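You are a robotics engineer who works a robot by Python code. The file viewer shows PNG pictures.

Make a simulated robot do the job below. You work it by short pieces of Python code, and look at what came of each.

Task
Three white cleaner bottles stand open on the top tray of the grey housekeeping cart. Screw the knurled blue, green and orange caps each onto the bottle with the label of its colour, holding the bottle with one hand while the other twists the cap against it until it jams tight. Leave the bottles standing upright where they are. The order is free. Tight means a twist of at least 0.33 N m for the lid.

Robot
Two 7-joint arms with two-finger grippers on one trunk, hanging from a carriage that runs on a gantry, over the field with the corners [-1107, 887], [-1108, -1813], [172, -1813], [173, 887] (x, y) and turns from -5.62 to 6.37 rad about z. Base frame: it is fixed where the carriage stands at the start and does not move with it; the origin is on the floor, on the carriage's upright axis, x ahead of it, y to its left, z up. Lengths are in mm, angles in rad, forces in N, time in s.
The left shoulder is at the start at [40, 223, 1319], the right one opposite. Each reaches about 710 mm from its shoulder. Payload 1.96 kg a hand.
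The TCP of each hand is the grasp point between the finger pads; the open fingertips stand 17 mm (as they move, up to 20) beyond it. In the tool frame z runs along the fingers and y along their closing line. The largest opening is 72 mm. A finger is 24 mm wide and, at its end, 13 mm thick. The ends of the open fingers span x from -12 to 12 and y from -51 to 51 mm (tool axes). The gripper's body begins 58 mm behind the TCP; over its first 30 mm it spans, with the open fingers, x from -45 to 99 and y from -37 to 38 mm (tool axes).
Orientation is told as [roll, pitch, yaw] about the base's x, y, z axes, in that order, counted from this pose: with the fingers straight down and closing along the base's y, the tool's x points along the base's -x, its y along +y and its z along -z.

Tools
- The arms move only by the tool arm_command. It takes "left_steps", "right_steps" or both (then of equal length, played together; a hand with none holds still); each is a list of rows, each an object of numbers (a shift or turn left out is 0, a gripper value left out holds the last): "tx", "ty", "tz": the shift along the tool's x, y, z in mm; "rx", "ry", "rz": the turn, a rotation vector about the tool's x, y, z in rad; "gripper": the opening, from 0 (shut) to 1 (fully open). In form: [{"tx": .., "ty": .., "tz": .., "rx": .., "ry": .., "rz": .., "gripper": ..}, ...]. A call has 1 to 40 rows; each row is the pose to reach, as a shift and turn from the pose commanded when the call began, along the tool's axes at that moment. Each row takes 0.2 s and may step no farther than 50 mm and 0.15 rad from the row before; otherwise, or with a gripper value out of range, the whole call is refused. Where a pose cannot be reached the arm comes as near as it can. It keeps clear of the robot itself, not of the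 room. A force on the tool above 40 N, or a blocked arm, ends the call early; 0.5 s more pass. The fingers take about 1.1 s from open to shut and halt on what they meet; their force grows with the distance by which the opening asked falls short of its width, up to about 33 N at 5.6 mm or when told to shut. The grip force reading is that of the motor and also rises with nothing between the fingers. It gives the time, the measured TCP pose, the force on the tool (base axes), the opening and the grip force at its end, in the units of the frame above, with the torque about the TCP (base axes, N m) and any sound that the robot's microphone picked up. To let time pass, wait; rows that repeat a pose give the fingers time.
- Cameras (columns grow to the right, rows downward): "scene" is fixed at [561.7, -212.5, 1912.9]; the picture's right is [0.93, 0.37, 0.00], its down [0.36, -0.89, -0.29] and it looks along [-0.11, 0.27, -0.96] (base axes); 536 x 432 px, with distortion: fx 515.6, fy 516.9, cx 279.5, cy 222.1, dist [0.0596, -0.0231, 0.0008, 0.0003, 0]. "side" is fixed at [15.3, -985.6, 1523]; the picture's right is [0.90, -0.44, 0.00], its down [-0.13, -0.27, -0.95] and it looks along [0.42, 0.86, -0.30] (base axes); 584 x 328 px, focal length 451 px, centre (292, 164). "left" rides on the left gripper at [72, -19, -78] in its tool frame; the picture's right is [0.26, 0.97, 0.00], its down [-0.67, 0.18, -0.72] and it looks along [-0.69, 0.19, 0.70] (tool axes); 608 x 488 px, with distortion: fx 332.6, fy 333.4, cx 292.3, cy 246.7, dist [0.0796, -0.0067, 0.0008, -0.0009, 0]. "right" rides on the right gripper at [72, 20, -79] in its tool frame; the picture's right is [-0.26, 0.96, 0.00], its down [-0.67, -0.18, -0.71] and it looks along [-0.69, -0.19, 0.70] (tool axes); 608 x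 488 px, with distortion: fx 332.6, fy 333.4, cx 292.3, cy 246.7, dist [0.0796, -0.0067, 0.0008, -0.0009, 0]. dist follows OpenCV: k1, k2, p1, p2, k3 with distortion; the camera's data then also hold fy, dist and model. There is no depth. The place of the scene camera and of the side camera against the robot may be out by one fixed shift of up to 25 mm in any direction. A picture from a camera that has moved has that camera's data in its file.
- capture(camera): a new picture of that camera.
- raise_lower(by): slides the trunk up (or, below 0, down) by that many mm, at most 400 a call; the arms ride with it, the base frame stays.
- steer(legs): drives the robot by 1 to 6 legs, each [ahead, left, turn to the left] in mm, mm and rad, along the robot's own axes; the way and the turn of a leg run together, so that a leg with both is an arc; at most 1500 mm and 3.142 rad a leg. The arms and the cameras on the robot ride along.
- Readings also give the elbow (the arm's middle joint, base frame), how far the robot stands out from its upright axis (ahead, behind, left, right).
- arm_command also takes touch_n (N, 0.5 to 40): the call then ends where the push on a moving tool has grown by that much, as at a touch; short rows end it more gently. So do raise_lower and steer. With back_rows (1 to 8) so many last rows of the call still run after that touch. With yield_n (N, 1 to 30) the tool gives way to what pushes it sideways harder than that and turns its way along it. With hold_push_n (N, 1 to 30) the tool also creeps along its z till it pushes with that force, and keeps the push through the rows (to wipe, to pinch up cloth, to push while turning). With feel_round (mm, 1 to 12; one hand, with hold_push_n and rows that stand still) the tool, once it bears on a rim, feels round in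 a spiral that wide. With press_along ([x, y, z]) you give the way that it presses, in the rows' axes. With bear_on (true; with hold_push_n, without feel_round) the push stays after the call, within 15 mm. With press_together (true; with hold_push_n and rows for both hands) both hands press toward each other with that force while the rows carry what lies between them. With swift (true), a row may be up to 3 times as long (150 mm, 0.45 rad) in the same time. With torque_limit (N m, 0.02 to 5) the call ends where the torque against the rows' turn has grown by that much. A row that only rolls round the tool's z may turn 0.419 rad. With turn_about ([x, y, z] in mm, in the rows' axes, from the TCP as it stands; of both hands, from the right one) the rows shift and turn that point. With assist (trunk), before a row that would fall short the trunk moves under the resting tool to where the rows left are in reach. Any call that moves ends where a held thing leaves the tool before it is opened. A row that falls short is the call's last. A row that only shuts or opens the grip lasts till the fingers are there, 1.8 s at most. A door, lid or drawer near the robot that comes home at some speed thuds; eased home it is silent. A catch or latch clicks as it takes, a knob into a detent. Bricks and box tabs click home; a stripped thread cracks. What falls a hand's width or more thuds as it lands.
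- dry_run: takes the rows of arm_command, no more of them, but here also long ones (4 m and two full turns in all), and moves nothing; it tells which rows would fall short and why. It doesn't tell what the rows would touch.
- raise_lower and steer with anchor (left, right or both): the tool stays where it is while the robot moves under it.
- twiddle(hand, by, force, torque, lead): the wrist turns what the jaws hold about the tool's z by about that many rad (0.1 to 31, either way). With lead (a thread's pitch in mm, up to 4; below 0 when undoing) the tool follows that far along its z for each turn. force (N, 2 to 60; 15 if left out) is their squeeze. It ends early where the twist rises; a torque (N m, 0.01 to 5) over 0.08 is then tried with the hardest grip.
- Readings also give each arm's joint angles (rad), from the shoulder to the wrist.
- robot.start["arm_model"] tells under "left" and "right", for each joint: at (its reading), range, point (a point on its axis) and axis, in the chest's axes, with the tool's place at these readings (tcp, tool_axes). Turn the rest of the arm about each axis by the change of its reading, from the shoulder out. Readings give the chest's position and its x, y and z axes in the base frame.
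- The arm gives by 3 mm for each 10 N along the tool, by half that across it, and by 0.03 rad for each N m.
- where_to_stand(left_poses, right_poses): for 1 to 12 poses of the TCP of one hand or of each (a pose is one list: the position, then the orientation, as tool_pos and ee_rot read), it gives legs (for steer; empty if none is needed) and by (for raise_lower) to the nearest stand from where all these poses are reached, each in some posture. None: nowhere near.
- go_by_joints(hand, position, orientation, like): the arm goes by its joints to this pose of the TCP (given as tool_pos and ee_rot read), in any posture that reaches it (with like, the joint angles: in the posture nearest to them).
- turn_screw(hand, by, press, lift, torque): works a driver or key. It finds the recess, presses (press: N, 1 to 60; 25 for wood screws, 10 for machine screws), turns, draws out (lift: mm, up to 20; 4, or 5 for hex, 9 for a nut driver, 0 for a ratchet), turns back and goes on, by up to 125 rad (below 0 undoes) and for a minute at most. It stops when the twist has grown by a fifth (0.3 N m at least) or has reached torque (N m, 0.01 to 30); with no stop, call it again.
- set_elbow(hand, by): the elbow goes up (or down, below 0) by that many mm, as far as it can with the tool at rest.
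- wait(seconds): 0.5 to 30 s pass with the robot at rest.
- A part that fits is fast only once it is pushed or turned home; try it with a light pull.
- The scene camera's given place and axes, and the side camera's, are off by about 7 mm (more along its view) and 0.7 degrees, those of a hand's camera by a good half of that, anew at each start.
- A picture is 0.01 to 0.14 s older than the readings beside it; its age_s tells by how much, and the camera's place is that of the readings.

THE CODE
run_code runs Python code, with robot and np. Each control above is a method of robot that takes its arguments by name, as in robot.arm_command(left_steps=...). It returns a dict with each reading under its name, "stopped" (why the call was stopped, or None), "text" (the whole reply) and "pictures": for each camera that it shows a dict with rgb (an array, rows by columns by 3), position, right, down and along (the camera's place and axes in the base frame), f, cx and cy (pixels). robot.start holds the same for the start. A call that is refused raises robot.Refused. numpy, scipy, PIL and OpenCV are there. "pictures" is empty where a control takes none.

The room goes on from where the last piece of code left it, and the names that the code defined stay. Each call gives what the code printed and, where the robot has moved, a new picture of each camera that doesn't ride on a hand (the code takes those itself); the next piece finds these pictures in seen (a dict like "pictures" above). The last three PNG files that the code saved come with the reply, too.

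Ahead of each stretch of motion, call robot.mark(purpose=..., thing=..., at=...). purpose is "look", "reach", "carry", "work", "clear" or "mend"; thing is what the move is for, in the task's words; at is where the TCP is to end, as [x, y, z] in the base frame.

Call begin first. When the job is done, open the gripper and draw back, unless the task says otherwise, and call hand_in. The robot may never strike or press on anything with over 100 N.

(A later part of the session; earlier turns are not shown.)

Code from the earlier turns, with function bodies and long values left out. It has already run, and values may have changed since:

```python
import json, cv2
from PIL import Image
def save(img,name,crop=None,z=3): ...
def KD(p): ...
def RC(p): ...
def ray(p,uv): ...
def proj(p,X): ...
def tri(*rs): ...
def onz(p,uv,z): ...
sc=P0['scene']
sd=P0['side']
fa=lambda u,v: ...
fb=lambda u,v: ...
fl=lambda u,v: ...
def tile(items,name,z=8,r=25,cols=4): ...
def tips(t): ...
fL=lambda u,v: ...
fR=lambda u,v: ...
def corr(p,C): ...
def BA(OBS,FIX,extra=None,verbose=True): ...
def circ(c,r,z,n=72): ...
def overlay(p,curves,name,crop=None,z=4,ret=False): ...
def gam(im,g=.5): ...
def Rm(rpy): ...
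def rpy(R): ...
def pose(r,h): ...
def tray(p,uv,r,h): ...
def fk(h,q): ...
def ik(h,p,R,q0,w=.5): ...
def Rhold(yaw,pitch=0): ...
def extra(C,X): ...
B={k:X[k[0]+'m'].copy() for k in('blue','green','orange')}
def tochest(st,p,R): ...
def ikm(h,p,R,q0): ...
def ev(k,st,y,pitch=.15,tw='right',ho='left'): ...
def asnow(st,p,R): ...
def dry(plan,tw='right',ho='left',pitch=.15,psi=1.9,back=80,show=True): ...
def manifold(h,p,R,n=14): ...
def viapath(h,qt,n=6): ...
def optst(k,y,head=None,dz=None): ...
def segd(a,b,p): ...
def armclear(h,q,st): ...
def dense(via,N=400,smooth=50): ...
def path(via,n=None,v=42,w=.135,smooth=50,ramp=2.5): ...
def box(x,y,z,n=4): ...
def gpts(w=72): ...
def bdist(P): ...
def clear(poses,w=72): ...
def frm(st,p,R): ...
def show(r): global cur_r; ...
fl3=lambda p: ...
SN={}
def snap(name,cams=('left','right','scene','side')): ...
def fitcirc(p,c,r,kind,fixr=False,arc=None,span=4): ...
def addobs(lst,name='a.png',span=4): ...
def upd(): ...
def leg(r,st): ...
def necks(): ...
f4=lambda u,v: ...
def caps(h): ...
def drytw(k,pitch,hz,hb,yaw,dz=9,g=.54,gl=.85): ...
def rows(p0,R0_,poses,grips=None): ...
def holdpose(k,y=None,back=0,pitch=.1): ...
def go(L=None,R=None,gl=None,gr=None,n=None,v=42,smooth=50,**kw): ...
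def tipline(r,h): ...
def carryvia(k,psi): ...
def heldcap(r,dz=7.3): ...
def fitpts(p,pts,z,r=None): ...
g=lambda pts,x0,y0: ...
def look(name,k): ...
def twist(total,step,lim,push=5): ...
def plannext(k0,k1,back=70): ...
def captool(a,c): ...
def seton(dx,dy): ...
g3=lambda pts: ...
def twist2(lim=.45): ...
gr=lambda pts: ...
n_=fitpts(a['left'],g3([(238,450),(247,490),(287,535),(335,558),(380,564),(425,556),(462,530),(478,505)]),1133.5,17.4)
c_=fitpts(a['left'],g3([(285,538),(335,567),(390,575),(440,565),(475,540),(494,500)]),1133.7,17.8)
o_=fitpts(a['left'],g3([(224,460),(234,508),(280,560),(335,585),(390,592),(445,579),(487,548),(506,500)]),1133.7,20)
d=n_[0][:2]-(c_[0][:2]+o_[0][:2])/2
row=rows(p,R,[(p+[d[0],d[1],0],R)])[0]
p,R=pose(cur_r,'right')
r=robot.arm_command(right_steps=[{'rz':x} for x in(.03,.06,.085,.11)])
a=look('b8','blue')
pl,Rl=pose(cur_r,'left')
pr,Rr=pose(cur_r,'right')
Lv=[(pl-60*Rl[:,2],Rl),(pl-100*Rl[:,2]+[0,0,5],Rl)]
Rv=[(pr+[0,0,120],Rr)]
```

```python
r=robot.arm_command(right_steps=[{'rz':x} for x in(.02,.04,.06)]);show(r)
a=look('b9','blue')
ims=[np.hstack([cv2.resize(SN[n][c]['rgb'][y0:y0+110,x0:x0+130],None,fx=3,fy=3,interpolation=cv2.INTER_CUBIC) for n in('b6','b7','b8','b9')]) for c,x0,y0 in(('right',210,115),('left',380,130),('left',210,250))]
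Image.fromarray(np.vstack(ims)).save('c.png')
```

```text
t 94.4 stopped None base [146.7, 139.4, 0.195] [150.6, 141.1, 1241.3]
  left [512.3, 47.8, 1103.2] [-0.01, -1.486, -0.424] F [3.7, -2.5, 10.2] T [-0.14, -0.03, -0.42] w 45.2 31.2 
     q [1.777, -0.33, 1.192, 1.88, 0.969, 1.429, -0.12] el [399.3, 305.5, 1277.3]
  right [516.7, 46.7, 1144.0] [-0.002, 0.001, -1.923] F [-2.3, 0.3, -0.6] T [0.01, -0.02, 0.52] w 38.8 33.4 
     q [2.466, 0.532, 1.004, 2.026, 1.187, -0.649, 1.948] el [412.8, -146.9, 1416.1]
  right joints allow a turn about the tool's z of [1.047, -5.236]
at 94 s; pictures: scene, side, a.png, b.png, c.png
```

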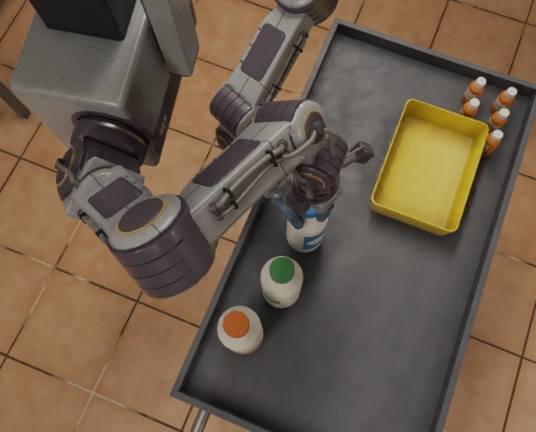

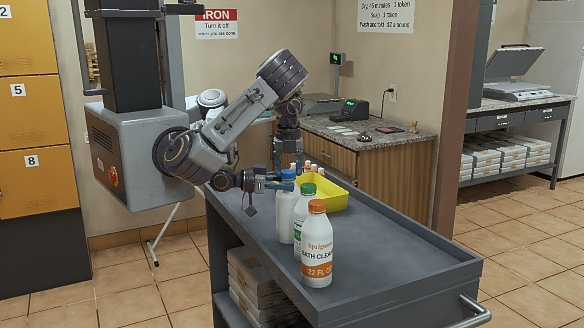

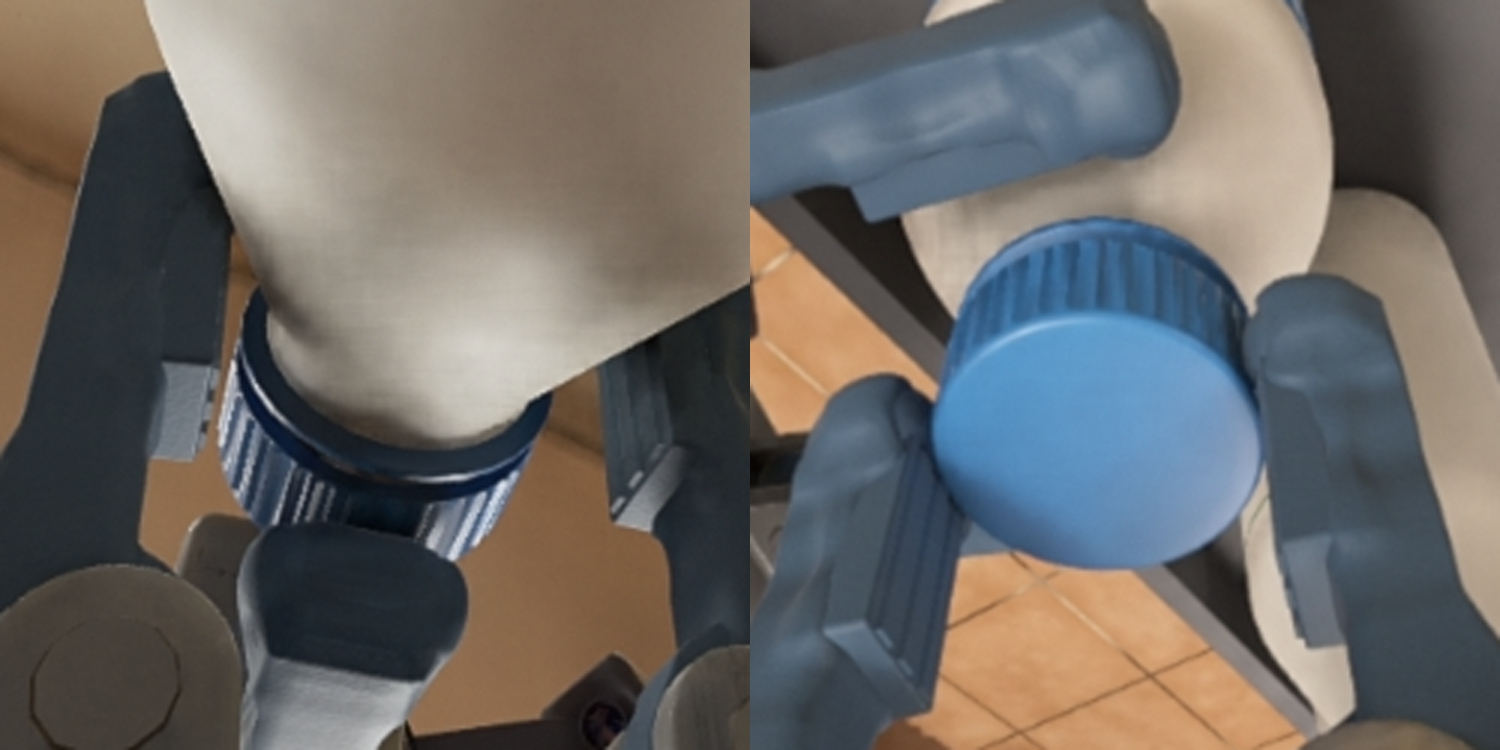

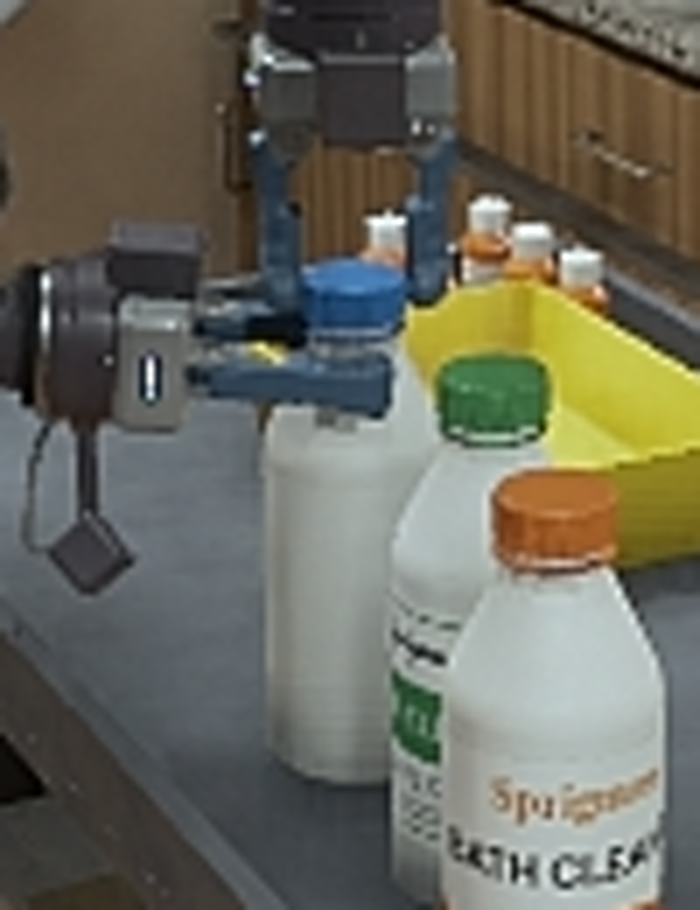

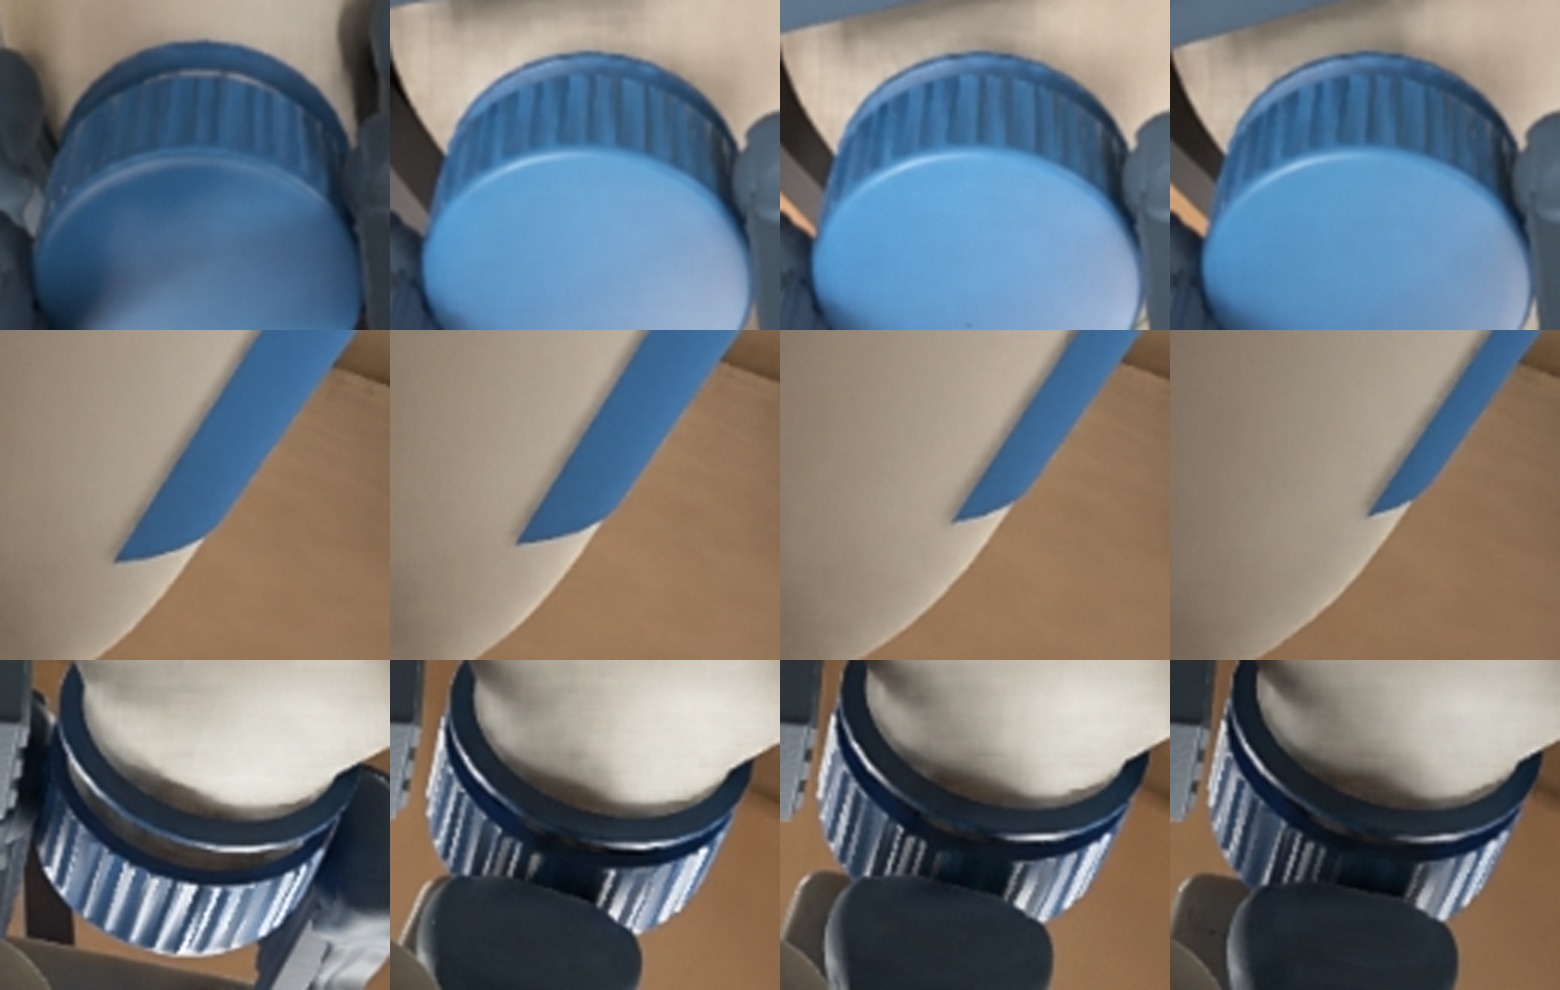

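```python
robot.mark(purpose='clear',thing='blue cap and its bottle',at=fl3(pose(cur_r,'right')[0]+[0,0,130]))
r=robot.arm_command(left_steps=[{'gripper':0},{'gripper':1}],right_steps=[{'gripper':.8},{'gripper':.8}]);show(r)
pl,Rl=pose(cur_r,'left');pr,Rr=pose(cur_r,'right')
Lv=[(pl-105*Rl[:,2],Rl)];Rv=[(pr+[0,0,130],Rr)]
t=robot.dry_run(left_steps=rows(pl,Rl,path([(pl,Rl)]+Lv,8)),right_steps=rows(pr,Rr,path([(pr,Rr)]+Rv,8)))['text'];print(t)
if r['left_gripper_width']>68 and r['right_gripper_width']>52 and 'every row' in t:
    r=go(L=Lv,R=Rv,n=8,gr=[.8,.8,.8,.8,1,1,1,1])
a=snap('end')
z=lambda im,c,f:cv2.resize(im[c[1]:c[3],c[0]:c[2]],None,fx=f,fy=f,interpolation=cv2.INTER_CUBIC)
Image.fromarray(np.hstack([z(sd['rgb'],(255,145,375,300),6),z(a['side']['rgb'],(255,145,375,300),6)])).save('a.png')
Image.fromarray(np.hstack([z(sc['rgb'],(190,60,536,400),2.2),z(a['scene']['rgb'],(190,60,536,400),2.2)])).save('b.png')
overlay(a['left'],necks(),'c.png',(0,0,450,260),3)
```

```text
t 96.0 stopped None base [146.7, 139.5, 0.195] [150.2, 141.4, 1241.3]
  left [510.0, 47.5, 1100.9] [-0.055, -1.481, -0.372] F [-0.3, 0.5, -0.1] T [0.04, 0.02, 0.03] w 71.9 0.0 
     q [1.752, -0.325, 1.201, 1.874, 0.977, 1.44, -0.131] el [396.0, 309.7, 1271.3]
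  right [517.3, 46.1, 1144.2] [-0.001, 0.0, -1.941] F [0.5, 0.3, 0.6] T [0.04, -0.01, 0.01] w 57.4 0.0 
     q [2.466, 0.532, 1.002, 2.021, 1.19, -0.649, 1.96] el [410.4, -149.2, 1416.8]
  left_mean force [0.98, -0.81, 6.61]
  right_mean force [-0.6, 0.01, 0.04]
  left joints allow a turn about the tool's z of [3.142, -6.283]
  right joints allow a turn about the tool's z of [1.047, -5.236]
left hand would fall short: row 7, 8 (row 7: the arm would meet the robot's body; short by 4.0 mm and 0.0 rad; the last pose is in reach with the trunk moved by 50.0 mm; with assist the robot looks for a place from which the rows are in reach)
at 96 s; pictures: scene, side, a.png, b.png, c.png
```

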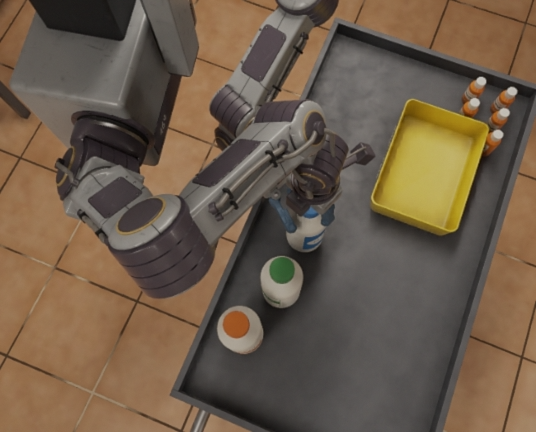

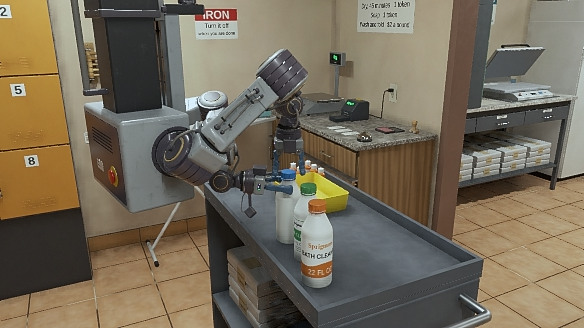

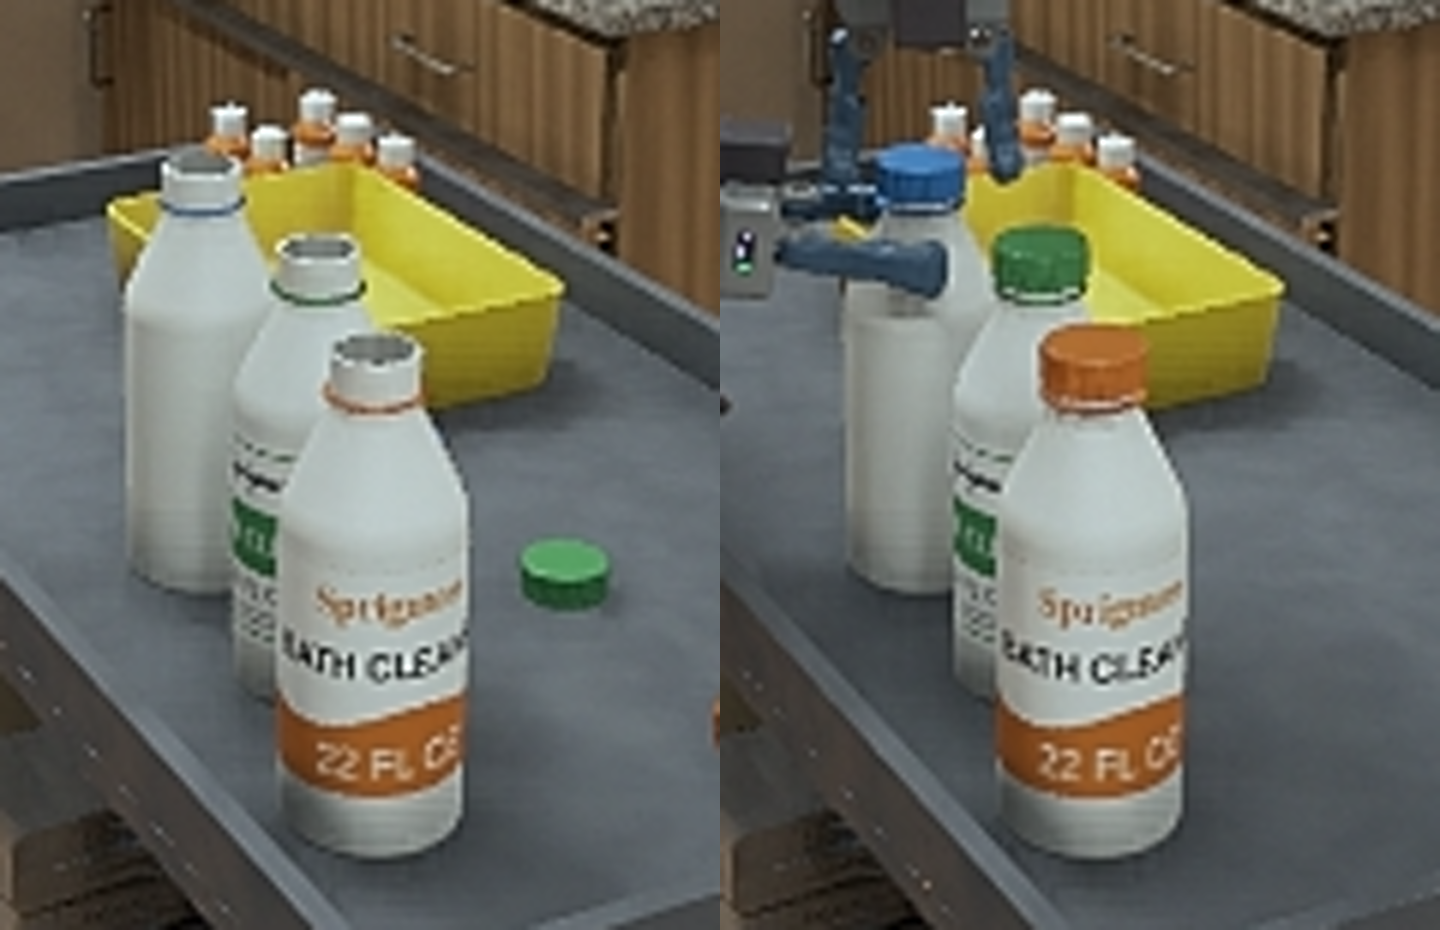

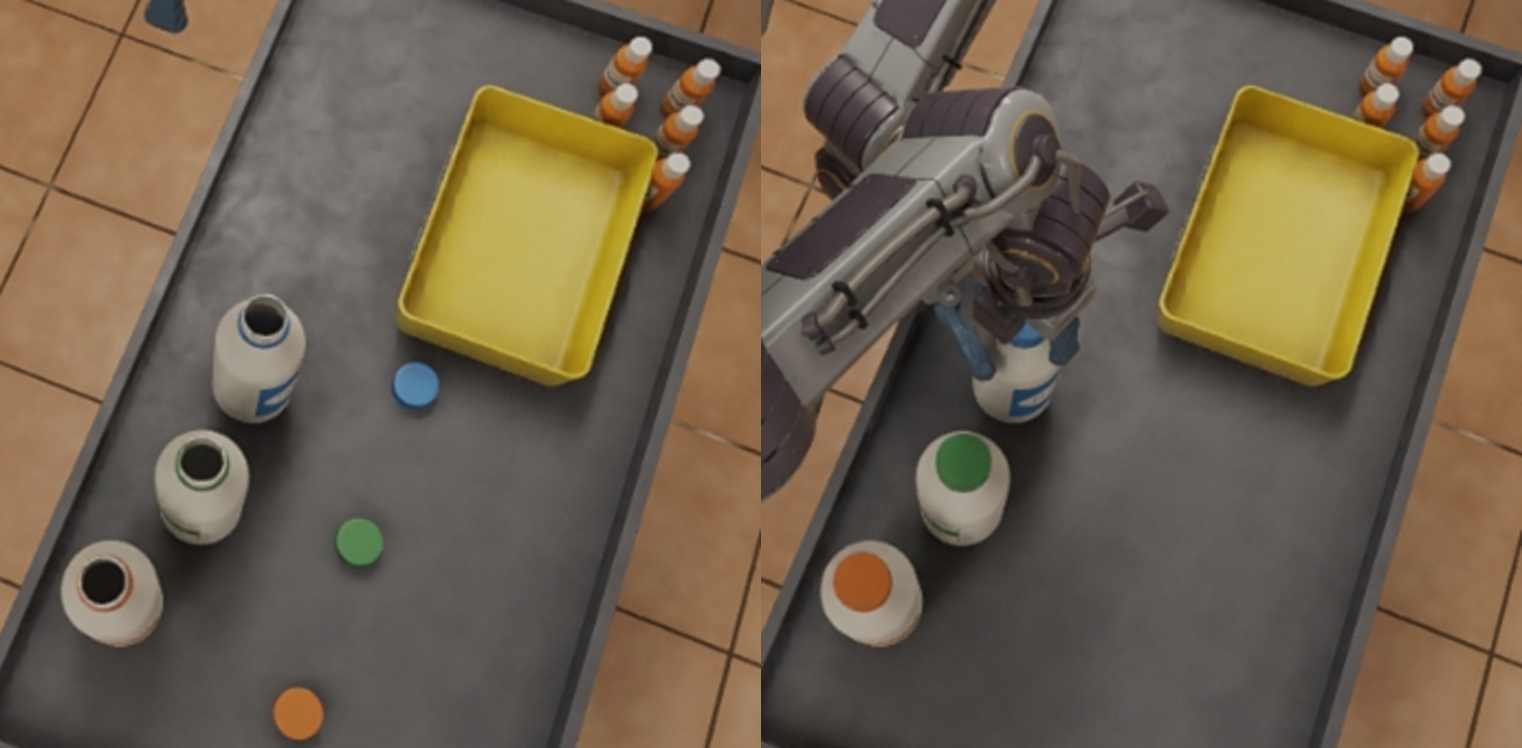

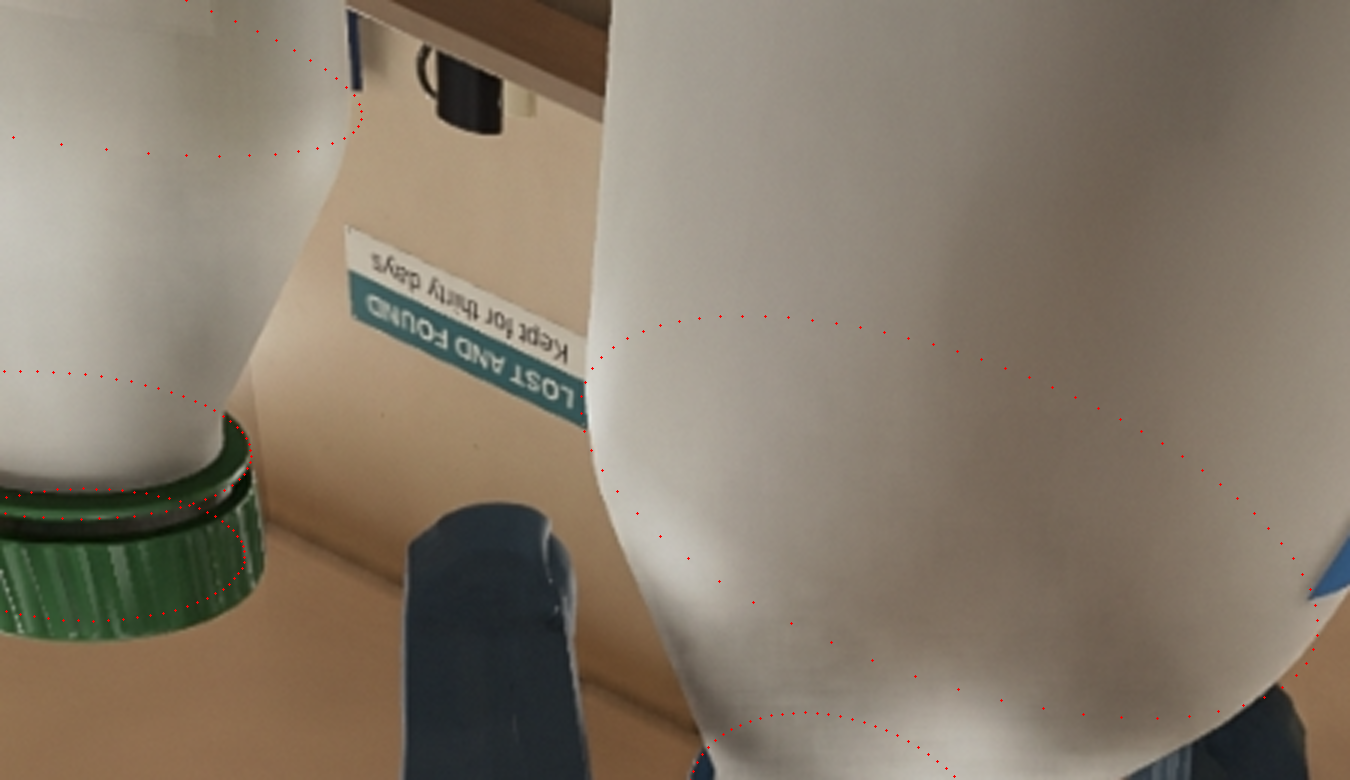

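```python
Lv=[(pl-90*Rl[:,2],Rl)]
t=robot.dry_run(left_steps=rows(pl,Rl,path([(pl,Rl)]+Lv,8)),right_steps=rows(pr,Rr,path([(pr,Rr)]+Rv,8)))['text'];print(t)
if 'every row' in t:
    r=go(L=Lv,R=Rv,n=8,gr=[.8,.8,.8,.8,1,1,1,1])
a=snap('end');print(clear([pose(r,'left')]),clear([pose(r,'right')]))
Image.fromarray(np.hstack([z(sd['rgb'],(255,145,375,300),6),z(a['side']['rgb'],(255,145,375,300),6)])).save('a.png')
save(a['left']['rgb'],'c.png',(0,0,450,260),3)
```

```text
every row is in reach
t 98.2 stopped None base [146.7, 139.5, 0.195] [150.1, 141.4, 1241.6]
  left [429.3, 84.6, 1108.5] [-0.052, -1.481, -0.375] F [-0.6, -0.9, -0.2] T [-0.03, 0.0, 0.03] w 71.9 0.1 
     q [1.241, -0.073, 1.47, 2.246, 1.054, 1.838, -0.634] el [394.7, 370.9, 1154.3]
  right [517.3, 44.4, 1272.6] [0.0, 0.002, -1.941] F [-0.3, 0.2, 0.3] T [0.0, 0.01, -0.01] w 71.8 0.1 
     q [2.836, 0.302, 0.796, 1.712, 1.25, -1.121, 1.667] el [335.9, -104.5, 1477.3]
  left joints allow a turn about the tool's z of [2.443, -3.84]
  right joints allow a turn about the tool's z of [1.396, -4.712]
({'blue': 56.8, 'green': 102.1, 'orange': 179.2}, 1015) ({'blue': 119.7, 'green': 141.9, 'orange': 221.4}, 1254)
at 98 s; pictures: scene, side, a.png, c.png
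```

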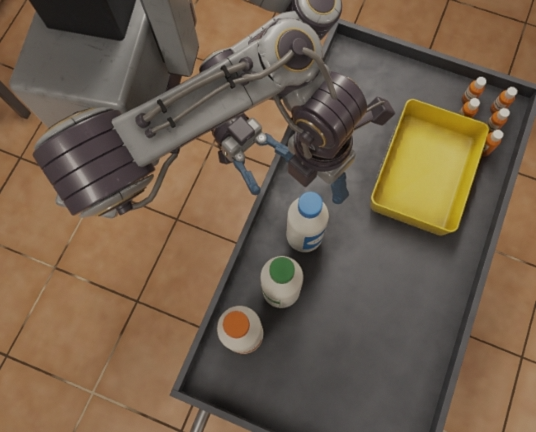

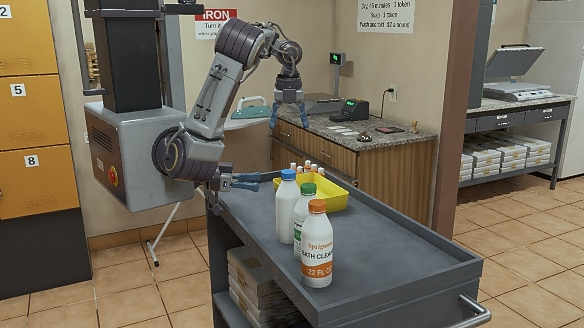

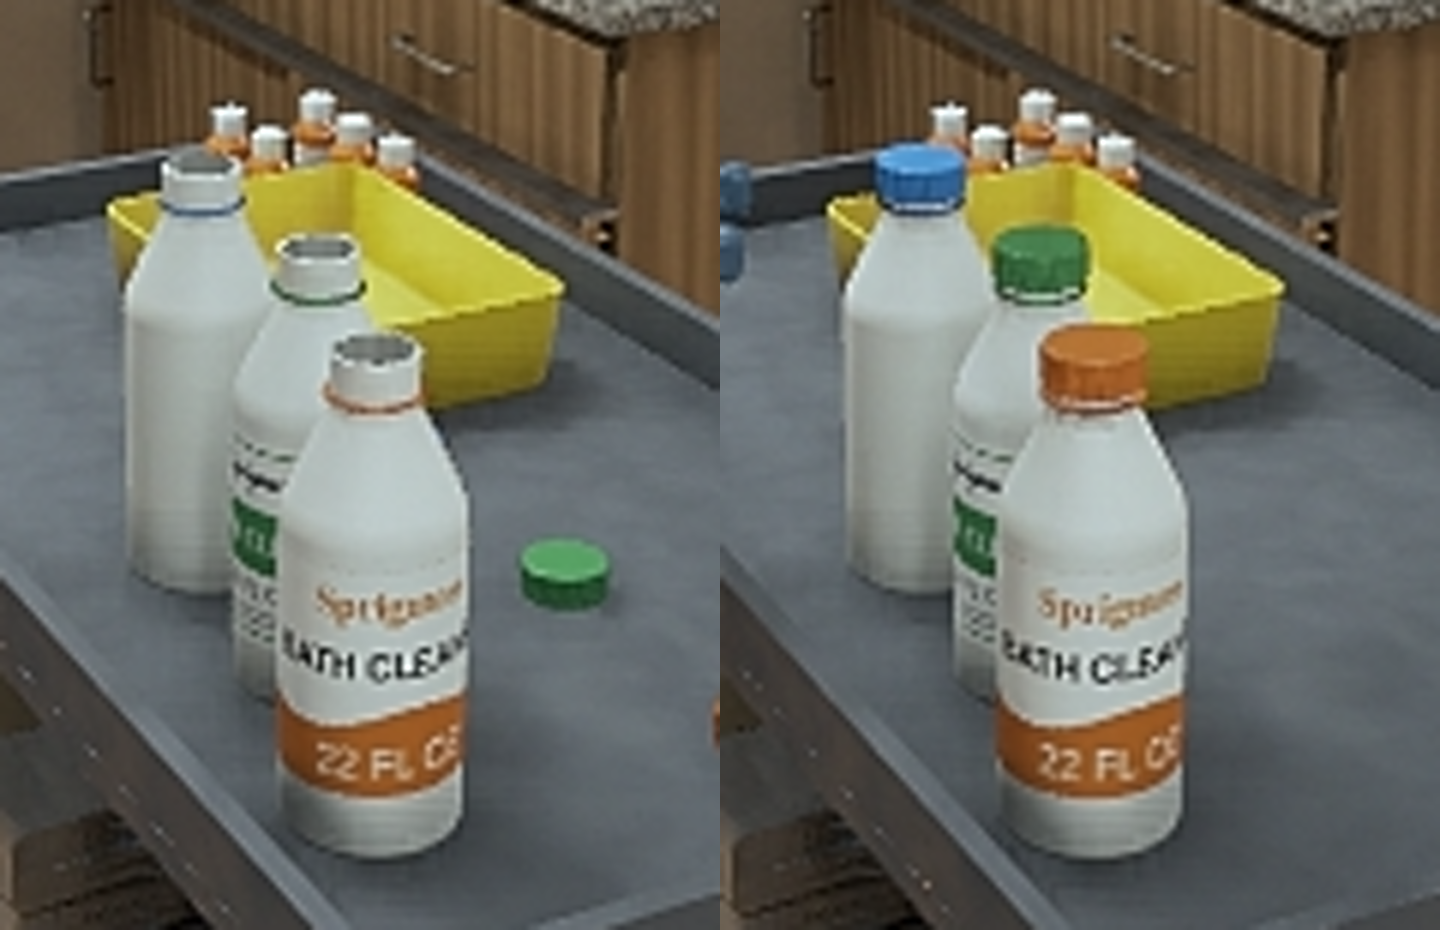

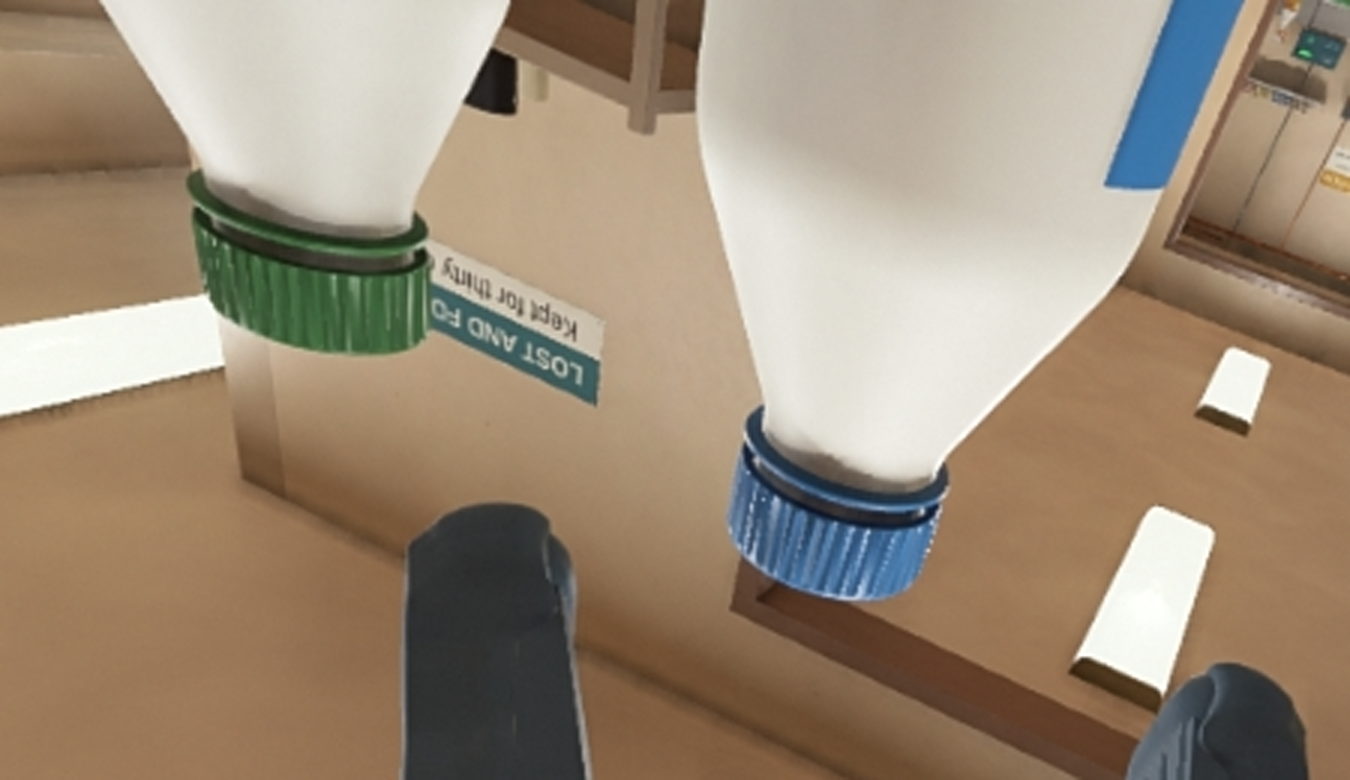

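Request:
hand_in()

```text
Handed in.
```

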